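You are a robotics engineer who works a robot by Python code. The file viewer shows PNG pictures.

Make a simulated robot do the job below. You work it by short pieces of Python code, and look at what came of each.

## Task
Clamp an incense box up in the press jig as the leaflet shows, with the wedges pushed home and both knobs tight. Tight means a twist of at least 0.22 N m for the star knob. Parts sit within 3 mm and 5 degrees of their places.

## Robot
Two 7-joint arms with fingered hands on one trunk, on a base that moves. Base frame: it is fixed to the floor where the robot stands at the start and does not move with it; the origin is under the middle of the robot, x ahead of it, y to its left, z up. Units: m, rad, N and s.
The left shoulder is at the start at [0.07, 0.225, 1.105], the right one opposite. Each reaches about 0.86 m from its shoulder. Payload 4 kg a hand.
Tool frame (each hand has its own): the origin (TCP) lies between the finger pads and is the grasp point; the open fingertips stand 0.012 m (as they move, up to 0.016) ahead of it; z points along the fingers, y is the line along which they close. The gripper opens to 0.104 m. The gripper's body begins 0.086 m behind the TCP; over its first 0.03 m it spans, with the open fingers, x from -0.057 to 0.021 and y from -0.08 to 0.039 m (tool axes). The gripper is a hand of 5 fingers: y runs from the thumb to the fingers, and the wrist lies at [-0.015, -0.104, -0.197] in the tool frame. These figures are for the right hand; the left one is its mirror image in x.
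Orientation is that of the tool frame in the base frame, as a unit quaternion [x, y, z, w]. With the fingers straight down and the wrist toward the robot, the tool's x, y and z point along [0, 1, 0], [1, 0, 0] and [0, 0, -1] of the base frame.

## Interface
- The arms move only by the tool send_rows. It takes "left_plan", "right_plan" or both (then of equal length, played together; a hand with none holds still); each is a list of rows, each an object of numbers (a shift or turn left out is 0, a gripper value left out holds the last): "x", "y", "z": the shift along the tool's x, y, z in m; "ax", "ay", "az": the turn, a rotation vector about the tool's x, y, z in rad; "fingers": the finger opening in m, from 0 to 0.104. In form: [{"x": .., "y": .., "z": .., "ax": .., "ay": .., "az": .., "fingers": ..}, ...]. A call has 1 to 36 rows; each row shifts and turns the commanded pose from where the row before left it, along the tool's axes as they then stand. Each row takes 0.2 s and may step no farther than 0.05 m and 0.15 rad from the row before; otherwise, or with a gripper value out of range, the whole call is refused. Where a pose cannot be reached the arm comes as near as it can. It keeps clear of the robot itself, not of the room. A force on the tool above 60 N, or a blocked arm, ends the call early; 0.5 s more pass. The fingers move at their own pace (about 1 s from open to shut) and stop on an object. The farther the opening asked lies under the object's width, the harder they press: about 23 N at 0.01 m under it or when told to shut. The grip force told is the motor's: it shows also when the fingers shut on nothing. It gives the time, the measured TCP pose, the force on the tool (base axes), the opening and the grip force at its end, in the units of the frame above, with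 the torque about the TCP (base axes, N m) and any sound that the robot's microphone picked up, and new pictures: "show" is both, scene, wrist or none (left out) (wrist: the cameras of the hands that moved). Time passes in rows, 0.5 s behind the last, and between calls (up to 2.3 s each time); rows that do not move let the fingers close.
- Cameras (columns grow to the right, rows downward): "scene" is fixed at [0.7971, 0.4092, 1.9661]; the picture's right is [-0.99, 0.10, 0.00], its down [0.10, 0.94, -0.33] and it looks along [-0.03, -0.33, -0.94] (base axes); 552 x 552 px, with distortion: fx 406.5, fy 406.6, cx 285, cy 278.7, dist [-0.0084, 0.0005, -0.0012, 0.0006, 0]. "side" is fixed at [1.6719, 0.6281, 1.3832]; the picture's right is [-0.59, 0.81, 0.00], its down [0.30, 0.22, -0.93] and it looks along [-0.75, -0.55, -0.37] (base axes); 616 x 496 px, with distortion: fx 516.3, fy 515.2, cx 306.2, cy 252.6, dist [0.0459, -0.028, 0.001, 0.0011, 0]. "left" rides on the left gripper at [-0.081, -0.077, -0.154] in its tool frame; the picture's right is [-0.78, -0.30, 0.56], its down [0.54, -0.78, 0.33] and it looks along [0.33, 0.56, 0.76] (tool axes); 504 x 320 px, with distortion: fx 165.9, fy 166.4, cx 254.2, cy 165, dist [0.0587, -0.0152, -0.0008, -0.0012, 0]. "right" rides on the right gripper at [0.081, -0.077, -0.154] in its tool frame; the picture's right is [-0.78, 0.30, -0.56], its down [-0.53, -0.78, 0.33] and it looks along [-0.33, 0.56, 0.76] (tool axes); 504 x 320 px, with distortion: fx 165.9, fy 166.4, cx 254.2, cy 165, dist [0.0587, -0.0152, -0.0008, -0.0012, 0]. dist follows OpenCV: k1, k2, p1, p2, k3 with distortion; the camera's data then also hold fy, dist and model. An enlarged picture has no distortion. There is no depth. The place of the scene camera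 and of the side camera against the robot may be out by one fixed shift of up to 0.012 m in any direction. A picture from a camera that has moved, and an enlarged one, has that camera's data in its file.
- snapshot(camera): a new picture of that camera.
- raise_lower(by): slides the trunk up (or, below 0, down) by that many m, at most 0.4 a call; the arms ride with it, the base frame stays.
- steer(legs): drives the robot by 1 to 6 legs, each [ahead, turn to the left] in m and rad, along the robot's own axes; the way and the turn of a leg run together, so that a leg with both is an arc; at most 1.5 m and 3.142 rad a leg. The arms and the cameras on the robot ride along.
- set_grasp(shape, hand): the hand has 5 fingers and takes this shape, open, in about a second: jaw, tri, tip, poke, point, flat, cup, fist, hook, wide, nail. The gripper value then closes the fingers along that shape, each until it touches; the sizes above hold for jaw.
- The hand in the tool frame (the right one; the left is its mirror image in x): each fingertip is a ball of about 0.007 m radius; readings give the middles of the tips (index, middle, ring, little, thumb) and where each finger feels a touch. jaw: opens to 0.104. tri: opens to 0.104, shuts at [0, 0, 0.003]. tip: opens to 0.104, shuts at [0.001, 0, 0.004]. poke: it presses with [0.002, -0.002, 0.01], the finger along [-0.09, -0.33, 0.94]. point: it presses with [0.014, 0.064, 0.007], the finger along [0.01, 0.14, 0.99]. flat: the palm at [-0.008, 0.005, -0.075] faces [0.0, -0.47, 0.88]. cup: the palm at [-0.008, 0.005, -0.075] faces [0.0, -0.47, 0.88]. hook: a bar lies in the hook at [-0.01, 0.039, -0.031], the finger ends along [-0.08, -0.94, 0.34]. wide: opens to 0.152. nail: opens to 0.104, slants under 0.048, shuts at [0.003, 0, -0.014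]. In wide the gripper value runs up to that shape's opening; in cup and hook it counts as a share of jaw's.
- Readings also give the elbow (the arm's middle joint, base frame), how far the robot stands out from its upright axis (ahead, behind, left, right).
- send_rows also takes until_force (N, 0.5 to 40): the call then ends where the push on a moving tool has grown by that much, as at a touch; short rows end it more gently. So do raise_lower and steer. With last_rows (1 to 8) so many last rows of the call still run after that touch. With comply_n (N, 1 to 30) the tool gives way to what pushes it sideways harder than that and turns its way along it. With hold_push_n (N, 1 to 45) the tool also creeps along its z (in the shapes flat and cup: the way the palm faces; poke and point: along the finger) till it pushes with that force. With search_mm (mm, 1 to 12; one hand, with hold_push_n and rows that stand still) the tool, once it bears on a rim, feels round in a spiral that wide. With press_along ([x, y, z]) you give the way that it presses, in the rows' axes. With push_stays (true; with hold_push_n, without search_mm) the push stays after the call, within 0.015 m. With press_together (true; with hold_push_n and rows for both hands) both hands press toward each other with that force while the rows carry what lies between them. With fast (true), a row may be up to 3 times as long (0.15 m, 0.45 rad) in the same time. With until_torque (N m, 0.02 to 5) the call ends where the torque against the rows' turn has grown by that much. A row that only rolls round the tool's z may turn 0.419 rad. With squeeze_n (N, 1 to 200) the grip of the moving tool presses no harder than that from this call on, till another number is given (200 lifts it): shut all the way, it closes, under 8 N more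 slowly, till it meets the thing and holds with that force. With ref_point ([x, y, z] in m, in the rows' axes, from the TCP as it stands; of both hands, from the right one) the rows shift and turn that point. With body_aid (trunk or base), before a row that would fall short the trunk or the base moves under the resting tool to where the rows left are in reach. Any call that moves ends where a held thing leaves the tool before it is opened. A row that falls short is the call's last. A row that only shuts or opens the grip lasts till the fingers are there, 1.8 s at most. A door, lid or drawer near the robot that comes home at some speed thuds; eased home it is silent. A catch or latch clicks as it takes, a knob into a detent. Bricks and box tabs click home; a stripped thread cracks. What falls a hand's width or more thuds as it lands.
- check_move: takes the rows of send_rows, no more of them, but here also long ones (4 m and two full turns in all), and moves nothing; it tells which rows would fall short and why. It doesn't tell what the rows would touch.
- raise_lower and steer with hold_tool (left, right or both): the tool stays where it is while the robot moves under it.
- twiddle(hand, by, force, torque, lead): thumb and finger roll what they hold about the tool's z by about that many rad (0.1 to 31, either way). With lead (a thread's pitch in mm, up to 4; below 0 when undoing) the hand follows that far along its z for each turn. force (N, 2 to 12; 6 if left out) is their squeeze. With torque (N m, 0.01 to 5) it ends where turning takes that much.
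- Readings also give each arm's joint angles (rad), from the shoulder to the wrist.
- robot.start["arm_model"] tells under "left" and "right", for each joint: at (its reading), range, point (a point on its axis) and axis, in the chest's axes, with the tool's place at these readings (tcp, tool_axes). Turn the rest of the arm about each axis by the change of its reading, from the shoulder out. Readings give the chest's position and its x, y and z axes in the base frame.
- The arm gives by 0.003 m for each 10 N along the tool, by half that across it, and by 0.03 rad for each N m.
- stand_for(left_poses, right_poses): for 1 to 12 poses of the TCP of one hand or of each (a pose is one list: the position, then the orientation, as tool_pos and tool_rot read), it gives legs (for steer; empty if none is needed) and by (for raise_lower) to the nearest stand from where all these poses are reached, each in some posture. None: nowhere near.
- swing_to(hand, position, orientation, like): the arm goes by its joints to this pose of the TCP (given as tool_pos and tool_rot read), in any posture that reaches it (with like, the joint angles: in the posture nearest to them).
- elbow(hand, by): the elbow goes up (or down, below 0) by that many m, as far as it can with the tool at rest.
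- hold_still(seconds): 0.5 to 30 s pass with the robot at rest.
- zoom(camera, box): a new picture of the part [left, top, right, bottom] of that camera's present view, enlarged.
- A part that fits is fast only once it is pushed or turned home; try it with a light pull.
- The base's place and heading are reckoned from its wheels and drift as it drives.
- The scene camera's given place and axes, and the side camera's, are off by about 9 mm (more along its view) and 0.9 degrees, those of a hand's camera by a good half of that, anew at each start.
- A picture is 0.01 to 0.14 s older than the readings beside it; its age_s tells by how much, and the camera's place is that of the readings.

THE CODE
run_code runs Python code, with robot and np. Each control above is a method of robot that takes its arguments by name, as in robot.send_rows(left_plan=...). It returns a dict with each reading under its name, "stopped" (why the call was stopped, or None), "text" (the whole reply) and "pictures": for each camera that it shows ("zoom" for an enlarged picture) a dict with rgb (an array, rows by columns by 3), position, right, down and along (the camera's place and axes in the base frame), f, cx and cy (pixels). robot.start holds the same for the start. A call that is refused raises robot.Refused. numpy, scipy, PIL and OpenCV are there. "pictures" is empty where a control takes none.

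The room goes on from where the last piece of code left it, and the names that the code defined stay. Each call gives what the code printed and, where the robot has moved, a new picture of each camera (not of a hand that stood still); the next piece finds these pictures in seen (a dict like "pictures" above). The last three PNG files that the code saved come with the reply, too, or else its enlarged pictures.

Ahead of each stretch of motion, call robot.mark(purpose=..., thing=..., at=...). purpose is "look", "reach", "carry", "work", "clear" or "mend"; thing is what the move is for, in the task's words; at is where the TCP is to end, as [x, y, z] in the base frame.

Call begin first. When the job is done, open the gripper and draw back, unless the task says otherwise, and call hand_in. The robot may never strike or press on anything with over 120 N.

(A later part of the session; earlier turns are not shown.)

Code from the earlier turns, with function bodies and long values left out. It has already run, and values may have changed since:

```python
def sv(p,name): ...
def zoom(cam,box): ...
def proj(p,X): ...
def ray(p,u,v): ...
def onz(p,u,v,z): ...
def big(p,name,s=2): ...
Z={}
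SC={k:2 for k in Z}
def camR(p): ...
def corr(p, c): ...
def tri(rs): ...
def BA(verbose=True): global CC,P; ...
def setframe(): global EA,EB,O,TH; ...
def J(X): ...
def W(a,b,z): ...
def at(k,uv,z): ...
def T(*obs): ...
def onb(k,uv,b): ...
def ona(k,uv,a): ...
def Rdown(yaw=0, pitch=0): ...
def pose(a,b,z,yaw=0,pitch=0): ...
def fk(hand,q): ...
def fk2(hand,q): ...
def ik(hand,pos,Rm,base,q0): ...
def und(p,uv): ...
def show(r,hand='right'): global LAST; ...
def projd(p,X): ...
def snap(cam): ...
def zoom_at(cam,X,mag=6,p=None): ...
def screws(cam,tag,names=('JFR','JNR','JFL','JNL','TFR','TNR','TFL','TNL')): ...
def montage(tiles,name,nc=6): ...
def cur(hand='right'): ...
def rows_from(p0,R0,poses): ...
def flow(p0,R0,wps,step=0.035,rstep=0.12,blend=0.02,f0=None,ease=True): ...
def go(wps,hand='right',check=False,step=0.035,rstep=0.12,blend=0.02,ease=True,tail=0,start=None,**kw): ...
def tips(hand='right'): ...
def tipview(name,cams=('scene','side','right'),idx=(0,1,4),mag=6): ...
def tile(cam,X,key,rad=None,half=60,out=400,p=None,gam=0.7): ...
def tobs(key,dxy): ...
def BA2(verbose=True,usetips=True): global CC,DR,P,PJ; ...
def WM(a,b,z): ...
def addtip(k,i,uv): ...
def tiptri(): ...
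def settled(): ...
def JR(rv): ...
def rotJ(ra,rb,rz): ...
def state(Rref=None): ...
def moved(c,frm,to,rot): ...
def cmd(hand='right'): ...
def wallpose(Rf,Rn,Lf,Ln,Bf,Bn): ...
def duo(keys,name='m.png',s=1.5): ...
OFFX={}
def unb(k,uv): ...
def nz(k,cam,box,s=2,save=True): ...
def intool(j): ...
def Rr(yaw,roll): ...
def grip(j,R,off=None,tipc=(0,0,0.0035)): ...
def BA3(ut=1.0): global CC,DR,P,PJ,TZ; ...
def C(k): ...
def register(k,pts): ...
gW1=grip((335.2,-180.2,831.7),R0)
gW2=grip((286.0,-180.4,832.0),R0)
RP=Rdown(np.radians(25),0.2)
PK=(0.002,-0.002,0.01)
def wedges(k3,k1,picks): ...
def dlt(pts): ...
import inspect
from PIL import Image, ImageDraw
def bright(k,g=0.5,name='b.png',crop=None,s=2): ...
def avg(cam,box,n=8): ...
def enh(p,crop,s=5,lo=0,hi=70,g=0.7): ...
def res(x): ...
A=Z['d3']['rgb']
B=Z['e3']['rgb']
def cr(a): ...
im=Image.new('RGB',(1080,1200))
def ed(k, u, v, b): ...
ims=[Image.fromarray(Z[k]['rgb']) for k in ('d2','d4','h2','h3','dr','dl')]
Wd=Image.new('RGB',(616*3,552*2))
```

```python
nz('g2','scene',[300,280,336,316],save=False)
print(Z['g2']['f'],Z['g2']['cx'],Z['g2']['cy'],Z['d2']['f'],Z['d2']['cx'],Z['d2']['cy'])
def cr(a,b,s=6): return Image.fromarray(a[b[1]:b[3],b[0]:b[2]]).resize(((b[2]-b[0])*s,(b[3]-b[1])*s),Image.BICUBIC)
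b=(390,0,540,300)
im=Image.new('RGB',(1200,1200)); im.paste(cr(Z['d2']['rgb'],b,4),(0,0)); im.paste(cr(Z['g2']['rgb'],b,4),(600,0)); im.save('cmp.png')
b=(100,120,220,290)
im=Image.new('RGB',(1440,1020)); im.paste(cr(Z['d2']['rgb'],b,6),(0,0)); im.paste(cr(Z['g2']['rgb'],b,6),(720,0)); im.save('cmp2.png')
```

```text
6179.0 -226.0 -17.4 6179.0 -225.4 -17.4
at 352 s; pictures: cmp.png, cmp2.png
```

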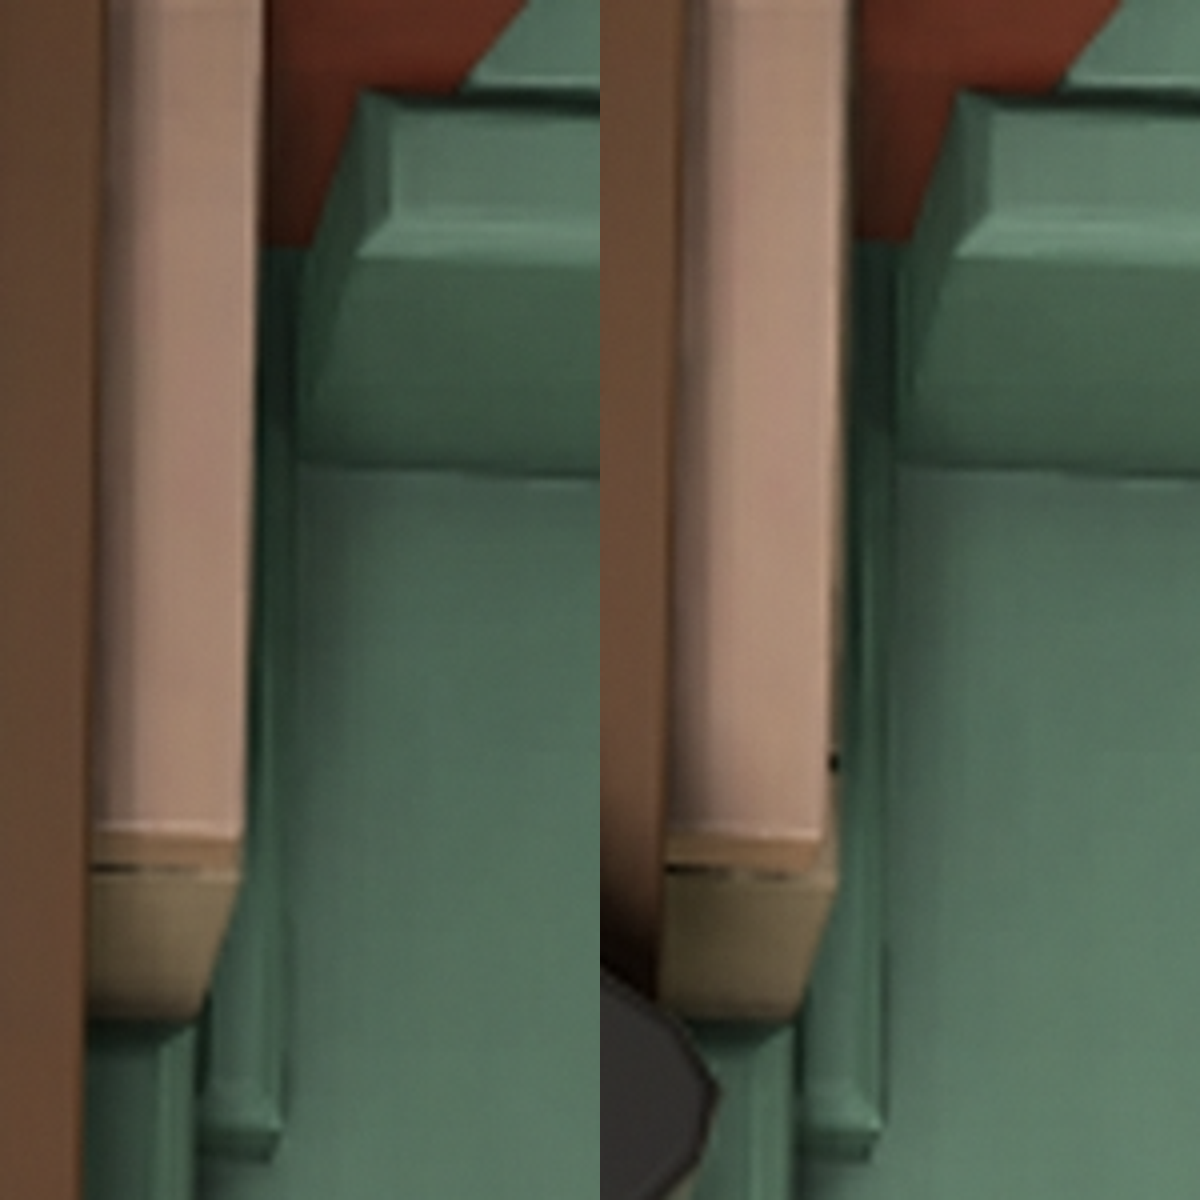

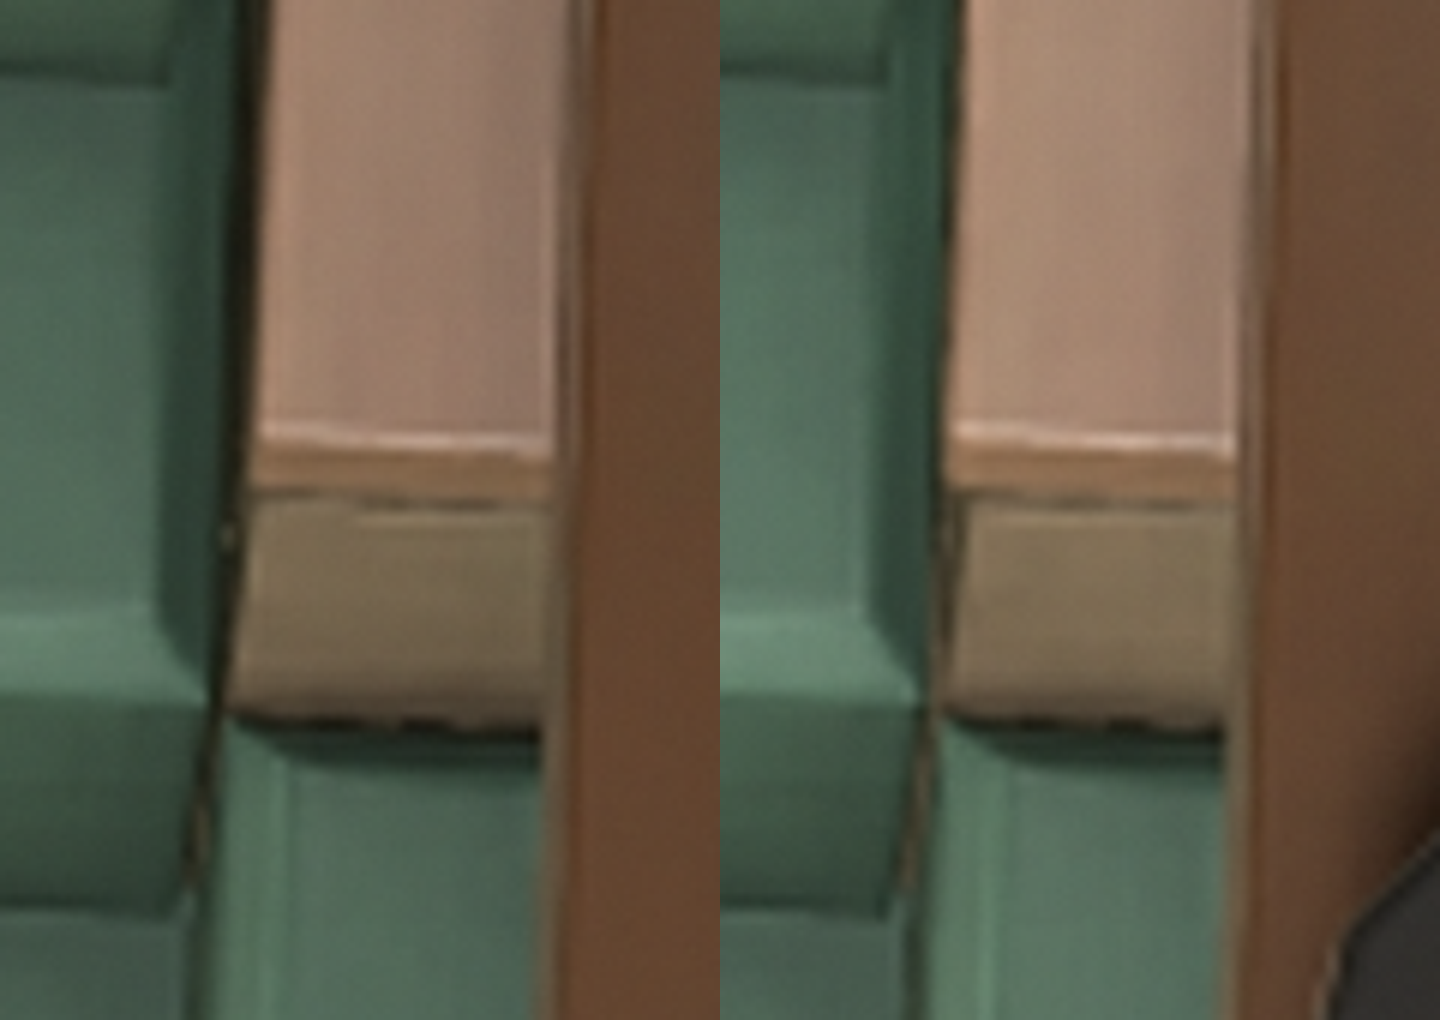

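```python
PKv=np.array(PK)
def pk(a,b,z): return WM(a,b,z)-RP@PKv
c=cmd()
wps=[(pk(-25,-85,960),RP),(pk(-36.6,-59.8,905),RP),(pk(-36.6,-59.8,862),RP)]
chk=go(wps+[(pk(-36.6,-59.8,845),RP),(pk(-36.6,-59.8,885),RP),(pk(-36.6,60.5,885),RP),(pk(-36.6,60.5,845),RP)],start=c,check=True); print(chk)
if 'every row is in reach' in str(chk):
    robot.mark(purpose='mend',thing='wedge',at=[float(x) for x in pk(-36.6,-59.8,854)])
    show(robot.set_grasp(shape='poke',hand='right'))
    r=go(wps,start=cmd())
    c,s=state(RP)
    print([np.round(J(t)*1000,1) for t in tips()])
    nz('w3','scene',[312,214,360,262],save=False); nz('w4','side',[284,226,344,274],save=False)
    duo(['w3','w4'],name='wr.png',s=1.5)
    nz('wh','right',[200,160,300,240])
```

```text
right hand would fall short: row 5, 6, 7, 8 (row 5: joint 4 at its end (1 is at the shoulder); short by 0.024 m and 0.035 rad; another posture of the arm reaches the last pose; with body_aid the robot looks for a place from which the rows are in reach)
right fingertips at the last pose, as now bent (base frame): [[0.681, 0.021, 0.862], [0.618, -0.005, 0.901], [0.618, -0.022, 0.909], [0.619, -0.034, 0.915], [0.572, -0.009, 0.842]]
at 352 s; pictures: scene, side
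```

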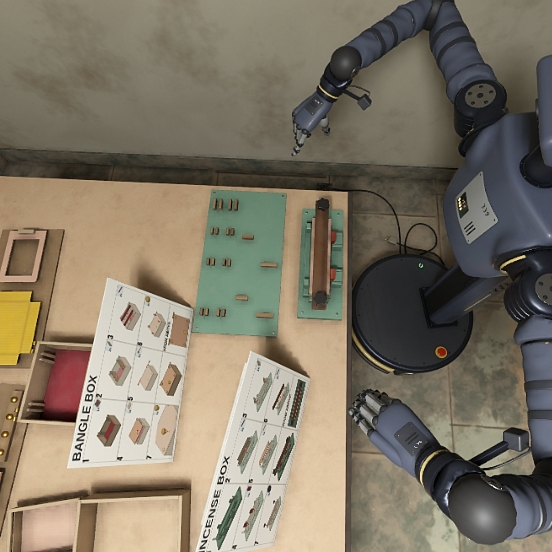

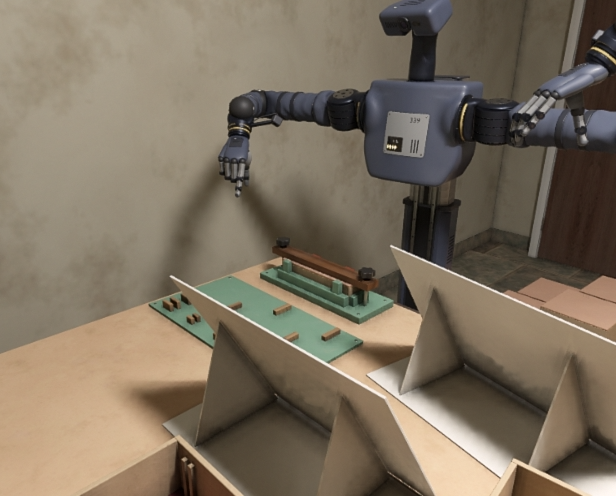

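```python
c=cmd()
wps=[(pk(35,-110,960),RP),(pk(-15,-62,905),RP),(pk(-36.6,-59.8,884),RP),(pk(-36.6,-59.8,862),RP)]
chk=go(wps,start=c,check=True,blend=0.012); print(chk)
chk2=go(wps+[(pk(-36.6,-59.8,845),RP),(pk(-36.6,-59.8,875),RP),(pk(-36.6,60.5,875),RP),(pk(-36.6,60.5,845),RP)],start=c,check=True,blend=0.005); print(chk2)
if 'every row is in reach' in str(chk) and 'every row is in reach' in str(chk2):
    robot.mark(purpose='mend',thing='wedge',at=[float(x) for x in pk(-36.6,-59.8,854)])
    show(robot.set_grasp(shape='poke',hand='right'))
    r=go(wps,start=cmd(),blend=0.012)
    c,s=state(RP)
    print([np.round(J(t)*1000,1) for t in tips()])
    nz('w3','scene',[312,214,360,262],save=False); nz('w4','side',[284,226,344,274],save=False)
    duo(['w3','w4'],name='wr.png',s=1.5)
    nz('wh','right',[200,160,300,240])
```

```text
every row is in reach
right fingertips at the last pose, as now bent (base frame): [[0.661, -0.098, 0.879], [0.598, -0.123, 0.918], [0.598, -0.141, 0.926], [0.599, -0.152, 0.931], [0.552, -0.128, 0.859]]
every row is in reach
right fingertips at the last pose, as now bent (base frame): [[0.682, 0.021, 0.862], [0.618, -0.005, 0.901], [0.618, -0.022, 0.909], [0.619, -0.033, 0.915], [0.573, -0.009, 0.843]]
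t 353.9 stop None J [  50.3 -260.7 1021.1] F [-0.8, 0.6, -0.6] Tq [0.01, -0.01, 0.0] open 0.0002 grip 0.1
t 356.6 stop None J [-37.3 -61.1 871.5] F [0.4, -0.1, -0.3] Tq [0.04, 0.01, -0.03] open 0.0002 grip 0.2
{"right joints allow a turn about the tool's z of": [0.698, -5.236]}
cmd [-35.9 -61.1 872.5] [-0.0002  0.0004 -0.0001]
now [-38.3 -59.5 870.6] [ 0.0009 -0.0004 -0.002 ]
[array([-36.5, -58.8, 868.6]), array([-46. , -74.3, 917.3]), array([-42.9, -91.1, 924.1]), array([ -40. , -103.1,  929.6]), array([-49.8, -60.1, 911.9])]
{'w3': 0, 'w4': 828}
at 357 s; pictures: scene, right, side, wr.png, wh.png
```

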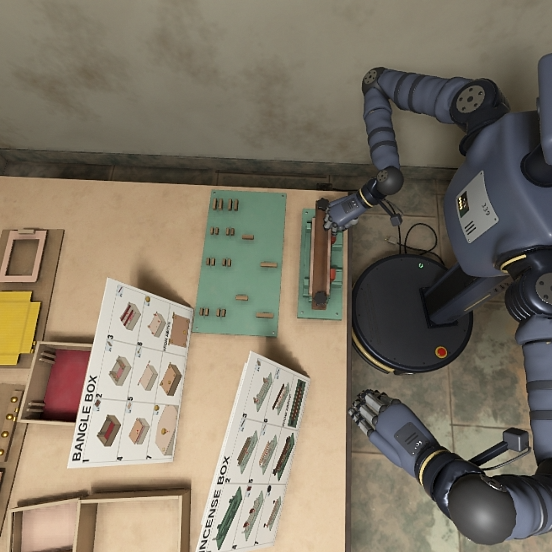

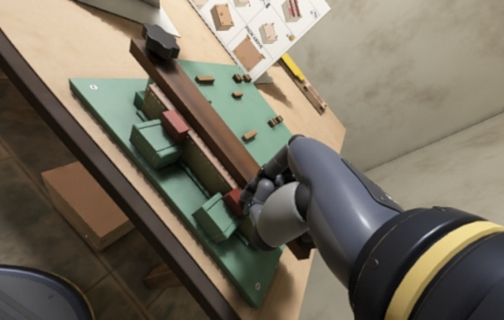

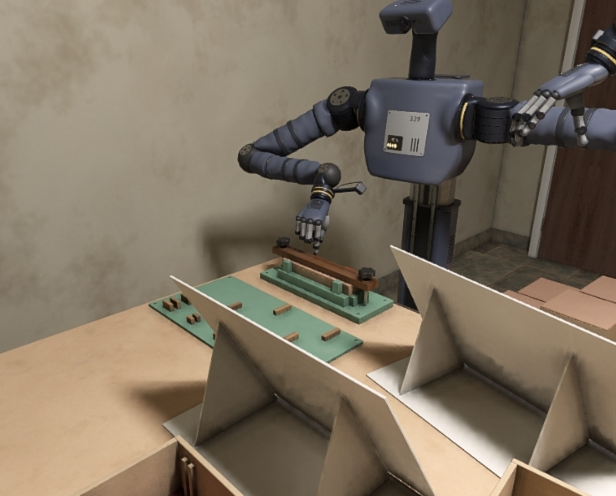

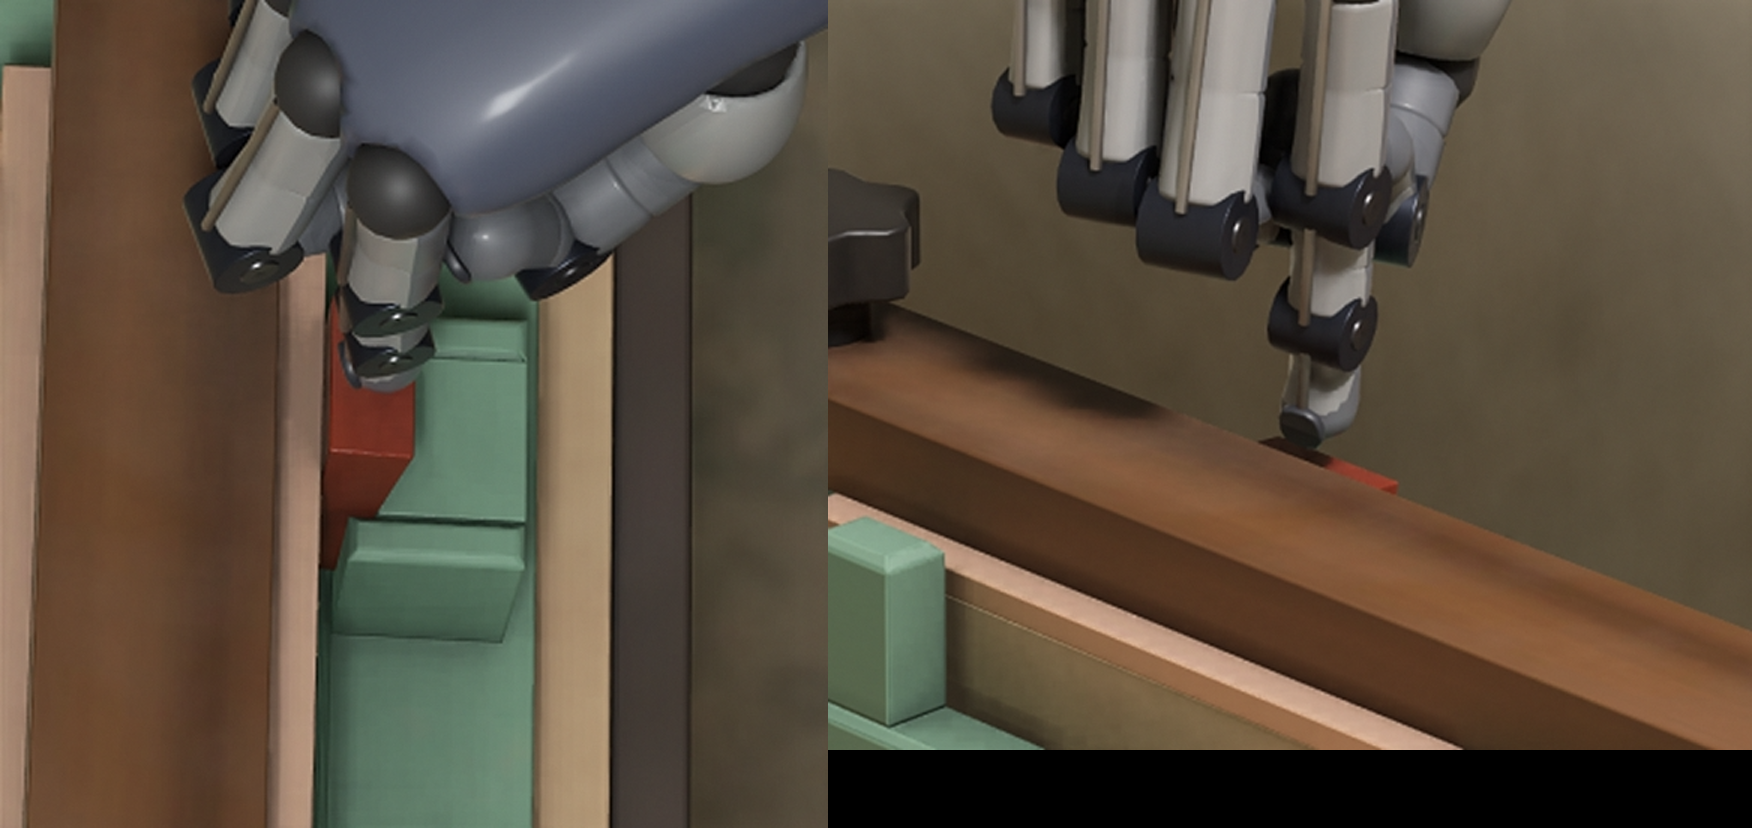

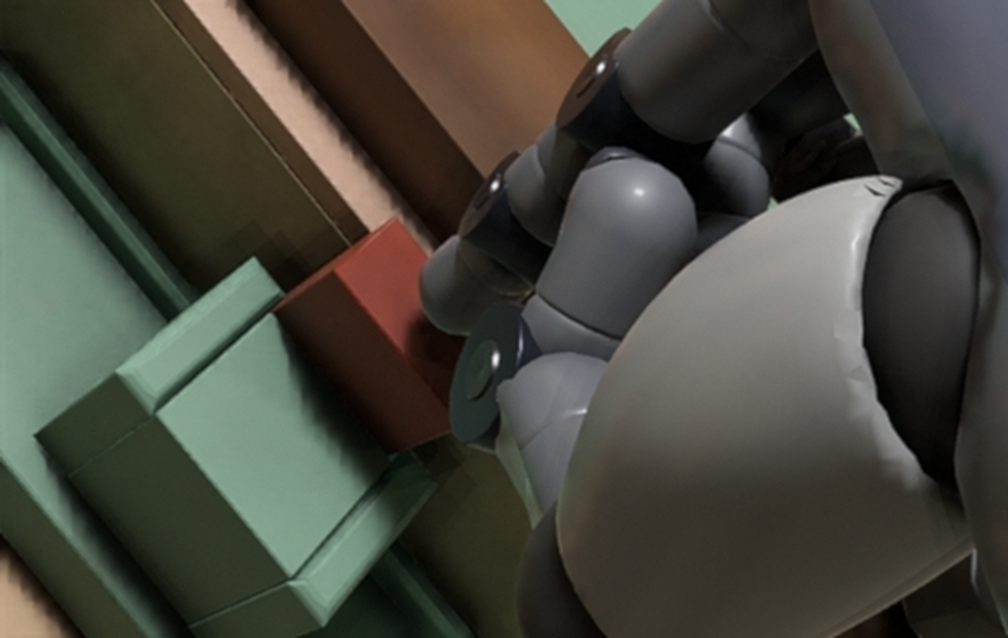

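```python
box=[304,246,334,270]
A=avg('side',box,3)
c=cmd()
robot.mark(purpose='work',thing='wedge',at=[float(x) for x in pk(-36.6,-59.8,854)])
r=go([(c[0]-np.array([0,0,0.024]),c[1])],start=c,step=0.0016,ease=False,until_force=22)
B=avg('side',box,3)
def cr(a,b,s): return Image.fromarray(a[b[1]:b[3],b[0]:b[2]].astype(np.uint8)).resize(((b[2]-b[0])*s,(b[3]-b[1])*s),Image.BICUBIC)
b=(120,150,470,330)
im=Image.new('RGB',(1050,1080)); im.paste(cr(A['rgb'],b,3),(0,0)); im.paste(cr(B['rgb'],b,3),(0,540)); im.save('cmp.png')
print(A['f']); c,s=state(RP)
```

```text
t 359.9 stop stopped in row 14 (right hand): the force on the tool changed by as much as was asked; the commanded pose now lies on the row's line, as far along as the tool got J [-37.  -60.9 866.2] F [-1.5, -0.8, 3.6] Tq [0.04, -0.02, -0.01] open 0.0002 grip 0.1
{'right_touch': [[0.0047, 0.0035, 0.0112], None, None, None, None], "right joints allow a turn about the tool's z of": [1.396, -1.222], 'stopped in row 14 (right hand)': "the force on the tool changed by as much as was asked; the commanded pose now lies on the row's line, as far along as the tool got"}
8165.8
cmd [-35.9 -61.  862.6] [ 0.0002  0.0003 -0.0001]
now [-36.5 -58.7 865.3] [ 0.0043 -0.0089 -0.0048]
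at 360 s; pictures: scene, right, side, cmp.png
```

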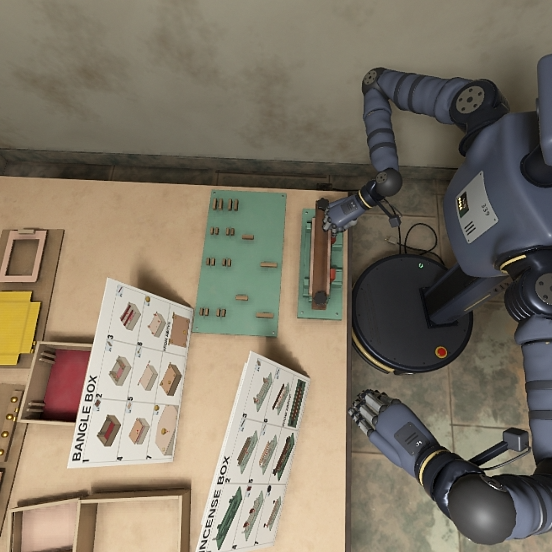

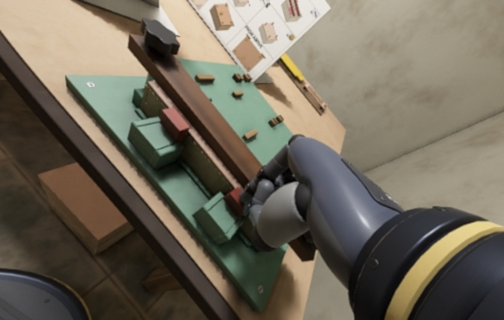

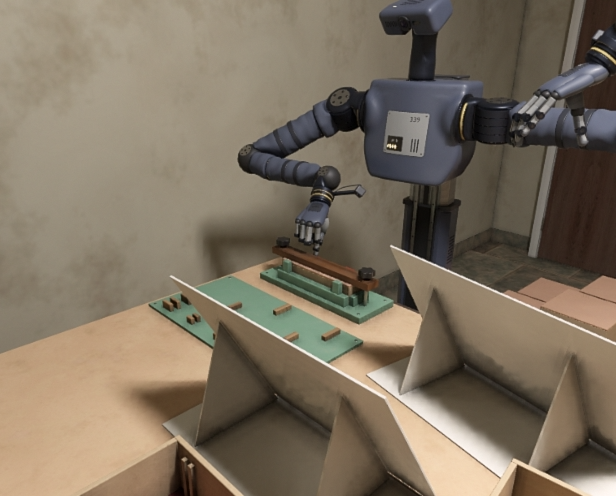

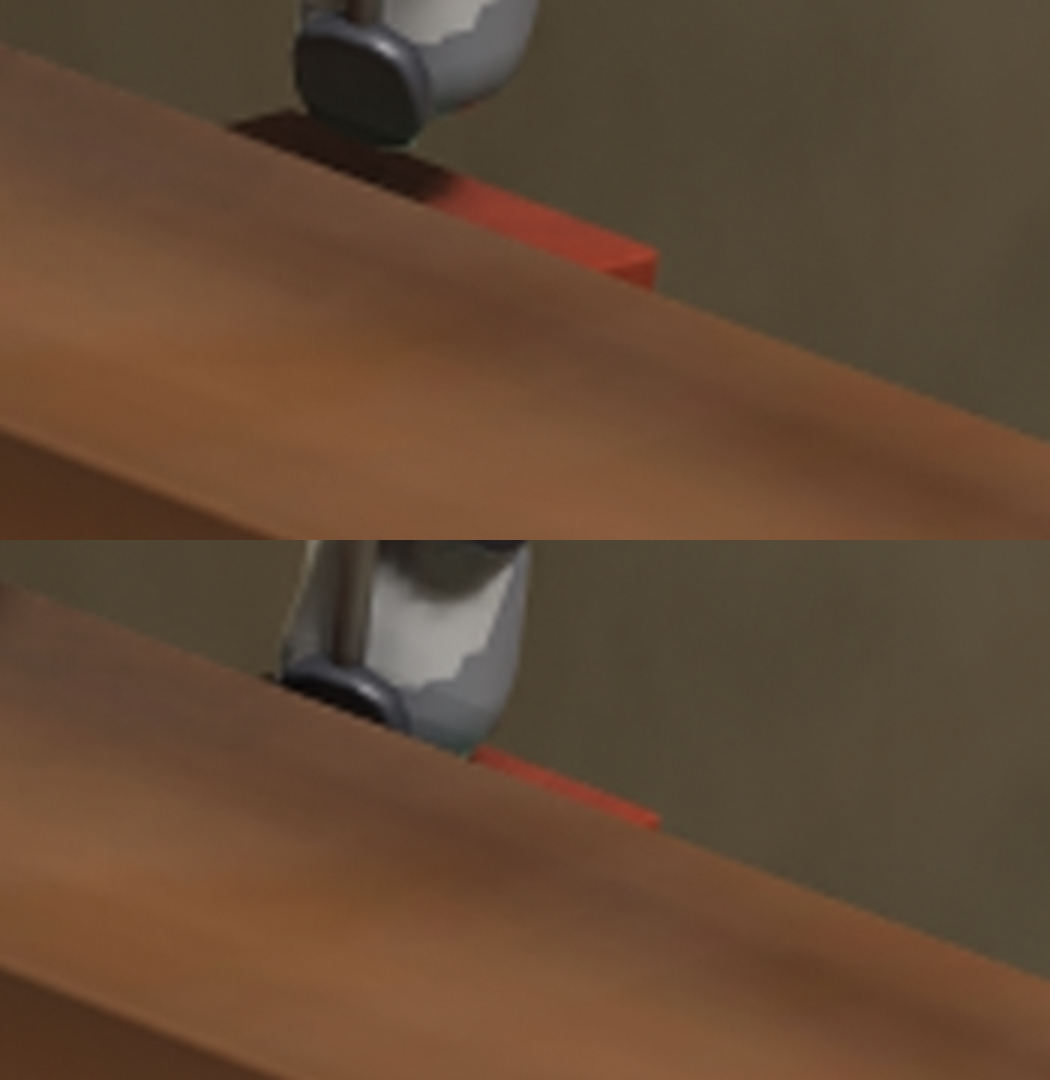

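```python
box=[335,258,365,282]
A=avg('side',box,3)
c=cmd()
robot.mark(purpose='mend',thing='wedge',at=[float(x) for x in pk(-36.6,60.5,854)])
wps=[(pk(-36.6,-59.8,874),RP),(pk(-36.6,60.5,874),RP),(pk(-36.6,60.5,860),RP)]
r=go(wps,start=c,blend=0.01)
tp=np.round(J(tips()[0])*1000,1); print(tp)
if r['stopped'] is None and abs(tp[0]+36.6)<3 and abs(tp[1]-60.5)<4:
    c=cmd()
    robot.mark(purpose='work',thing='wedge',at=[float(x) for x in pk(-36.6,60.5,854)])
    r=go([(c[0]-np.array([0,0,0.024]),c[1])],start=c,step=0.0016,ease=False,until_force=22)
B=avg('side',box,3)
b=(120,150,500,330)
im=Image.new('RGB',(1140,1080)); im.paste(cr(A['rgb'],b,3),(0,0)); im.paste(cr(B['rgb'],b,3),(0,540)); im.save('cmp.png')
nz('f2','side',[262,222,392,322])
c,s=state(RP)
```

```text
t 361.8 stop None J [-35.4  57.8 871. ] F [0.1, 0.3, 0.3] Tq [0.02, 0.02, -0.02] open 0.0002 grip 0.1
{"right joints allow a turn about the tool's z of": [0.524, -1.396]}
[-34.7  59.4 867.7]
t 365.0 stop stopped in row 14 (right hand): the force on the tool changed by as much as was asked; the commanded pose now lies on the row's line, as far along as the tool got J [-35.   60.3 865. ] F [-0.8, -0.9, 5.3] Tq [0.01, 0.03, -0.02] open 0.0002 grip 0.0
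{'right_touch': [[0.0046, 0.0041, 0.0112], None, None, None, None], "right joints allow a turn about the tool's z of": [1.047, -1.396], 'stopped in row 14 (right hand)': "the force on the tool changed by as much as was asked; the commanded pose now lies on the row's line, as far along as the tool got"}
cmd [-33.   60.  862.8] [ 0.0131 -0.0128 -0.0038]
now [-33.7  63.3 865.6] [ 0.0218 -0.0172 -0.0043]
at 365 s; pictures: scene, right, side, cmp.png, f2.png
```

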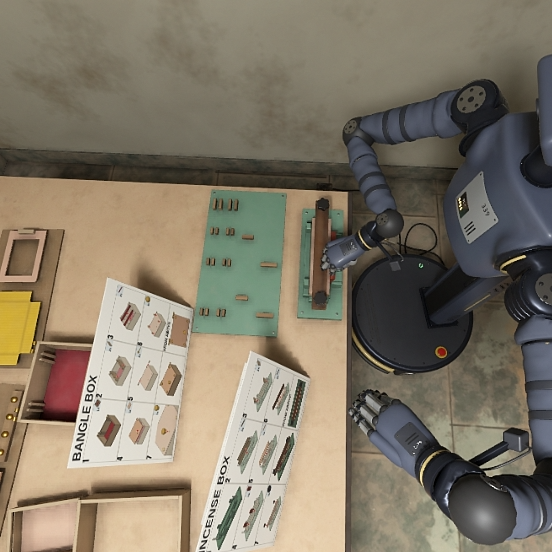

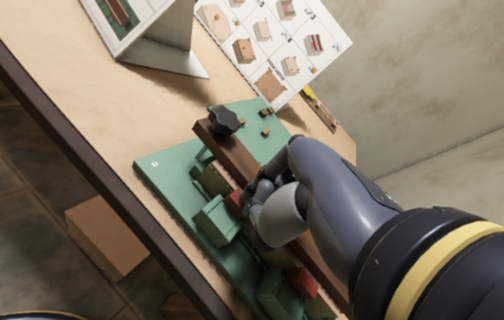

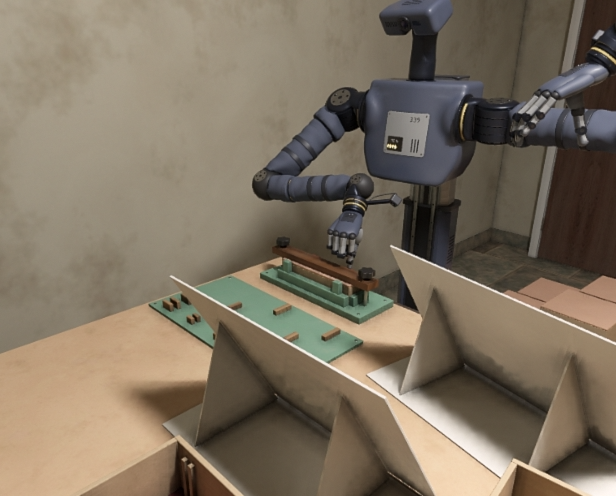

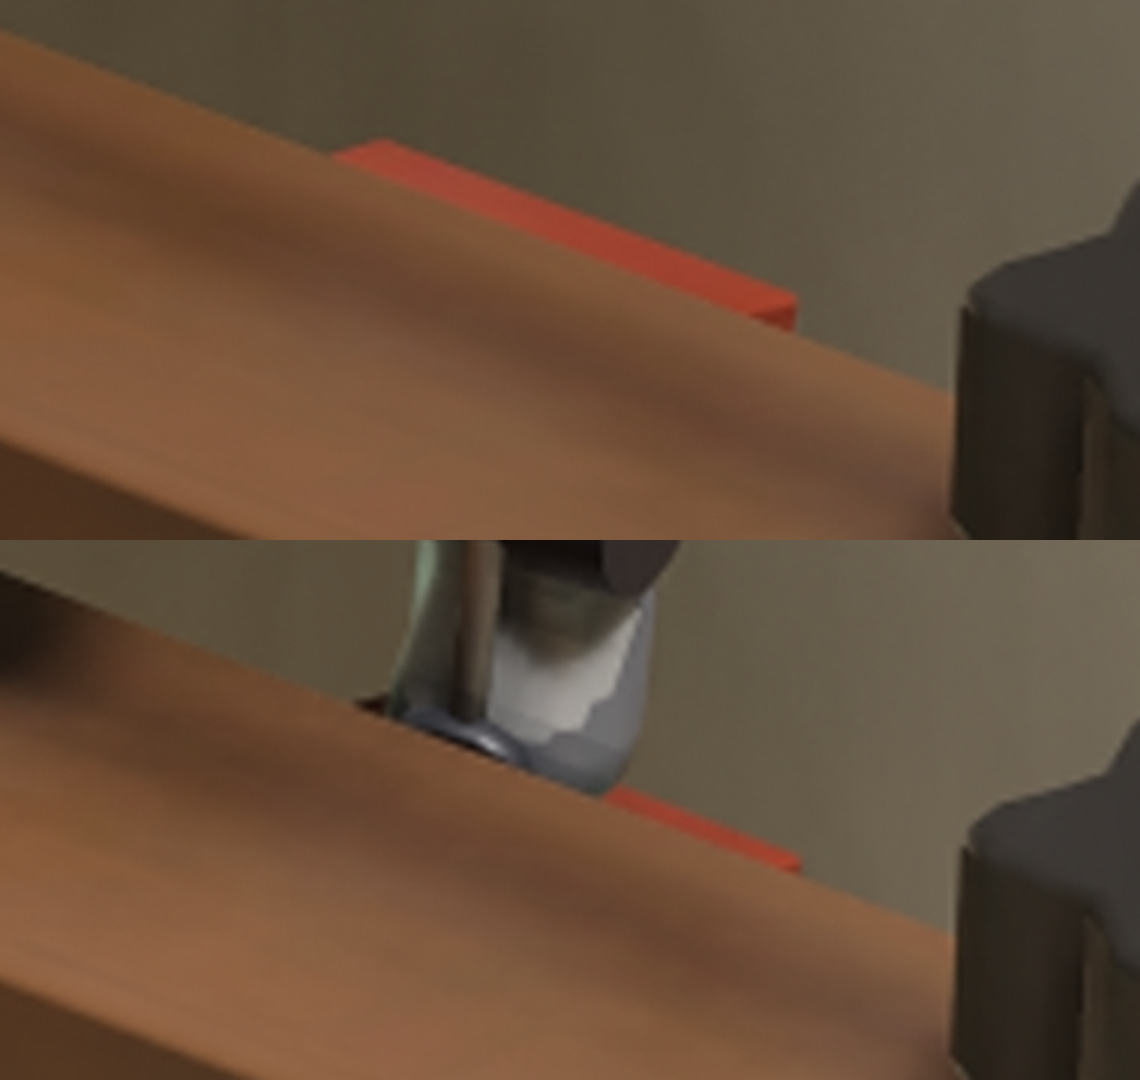

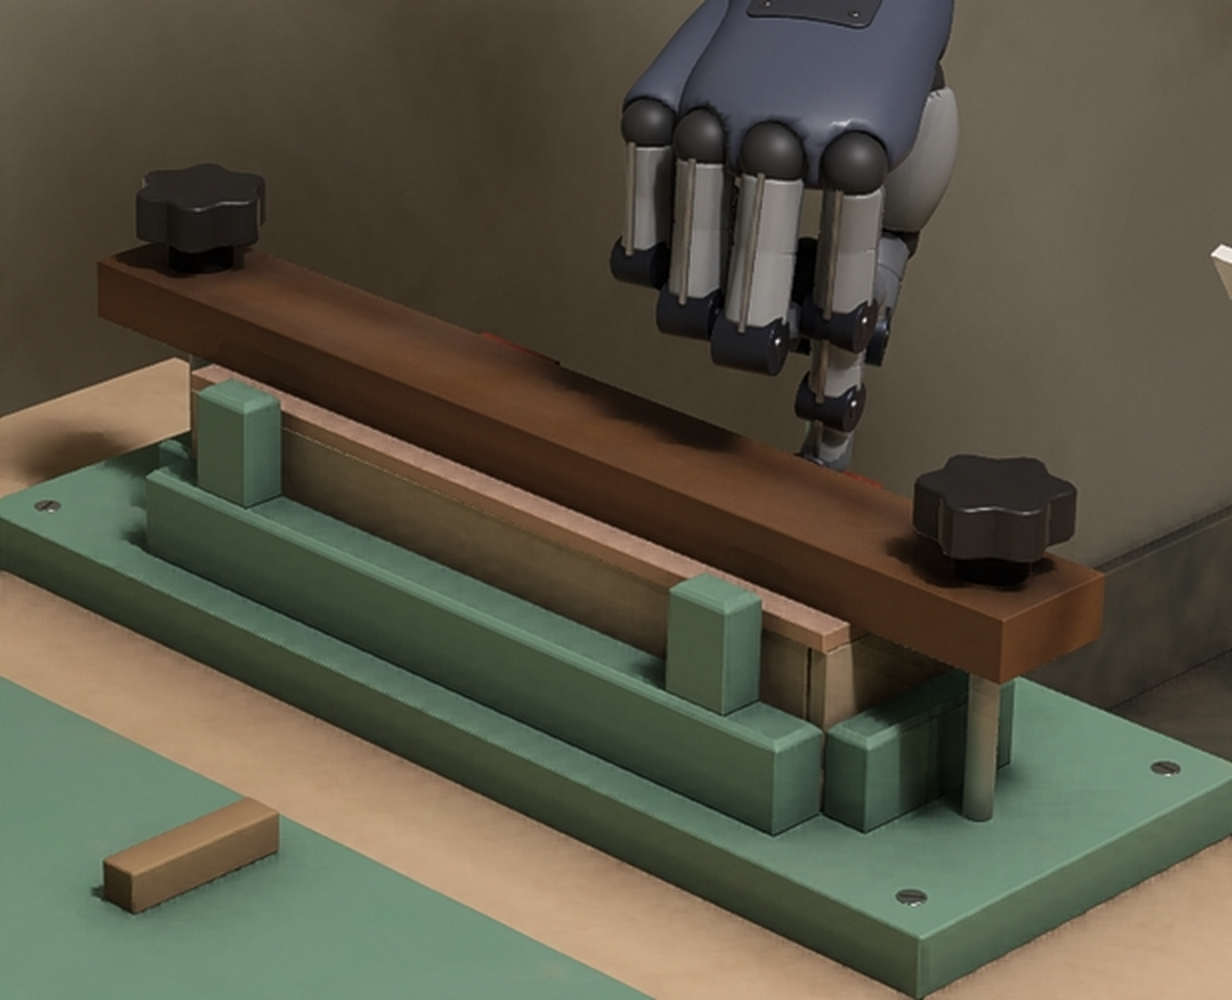

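```python
c=cmd()
t=WM(50,-240,1010); RE=Rr(40,0)
wps=[(pk(-35,60.5,895),RP),(pk(15,20,935),RP),(t,RE)]
chk=go(wps,start=c,check=True); print(chk)
if 'every row is in reach' in str(chk):
    robot.mark(purpose='clear',thing='press jig',at=[float(x) for x in t])
    r=go(wps,start=c)
    show(robot.set_grasp(shape='jaw',hand='right'))
    nz('w1','scene',[318,258,354,294],save=False); nz('w2','side',[330,254,370,286],save=False)
    duo(['w1','w2'],name='wl.png',s=1.5)
    nz('w3','scene',[318,220,354,256],save=False); nz('w4','side',[296,242,336,274],save=False)
    duo(['w3','w4'],name='wr.png',s=1.5)
    nz('f1','scene',[256,192,390,326],save=False); nz('f2','side',[262,222,392,322],save=False)
    duo(['f1','f2'],name='fin.png',s=1.6)
```

```text
every row is in reach
right fingertips at the last pose, as now bent (base frame): [[0.663, -0.3, 1.008], [0.665, -0.312, 1.058], [0.671, -0.327, 1.066], [0.676, -0.338, 1.072], [0.658, -0.298, 1.052]]
t 368.4 stop None J [  50.3 -239.5 1011.3] F [0.1, -0.1, 0.2] Tq [0.01, 0.0, 0.0] open 0.0002 grip 0.2
{"right joints allow a turn about the tool's z of": [2.443, -3.316]}
t 369.3 stop None J [  50.2 -239.6 1010.9] F [0.2, 0.1, -0.2] Tq [0.02, 0.02, -0.01] open 0.0938 grip 0.0
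{'w1': 0, 'w2': 828}
{'w3': 0, 'w4': 828}
{'f1': 0, 'f2': 883}
at 369 s; pictures: scene, right, side, wl.png, wr.png, fin.png
```

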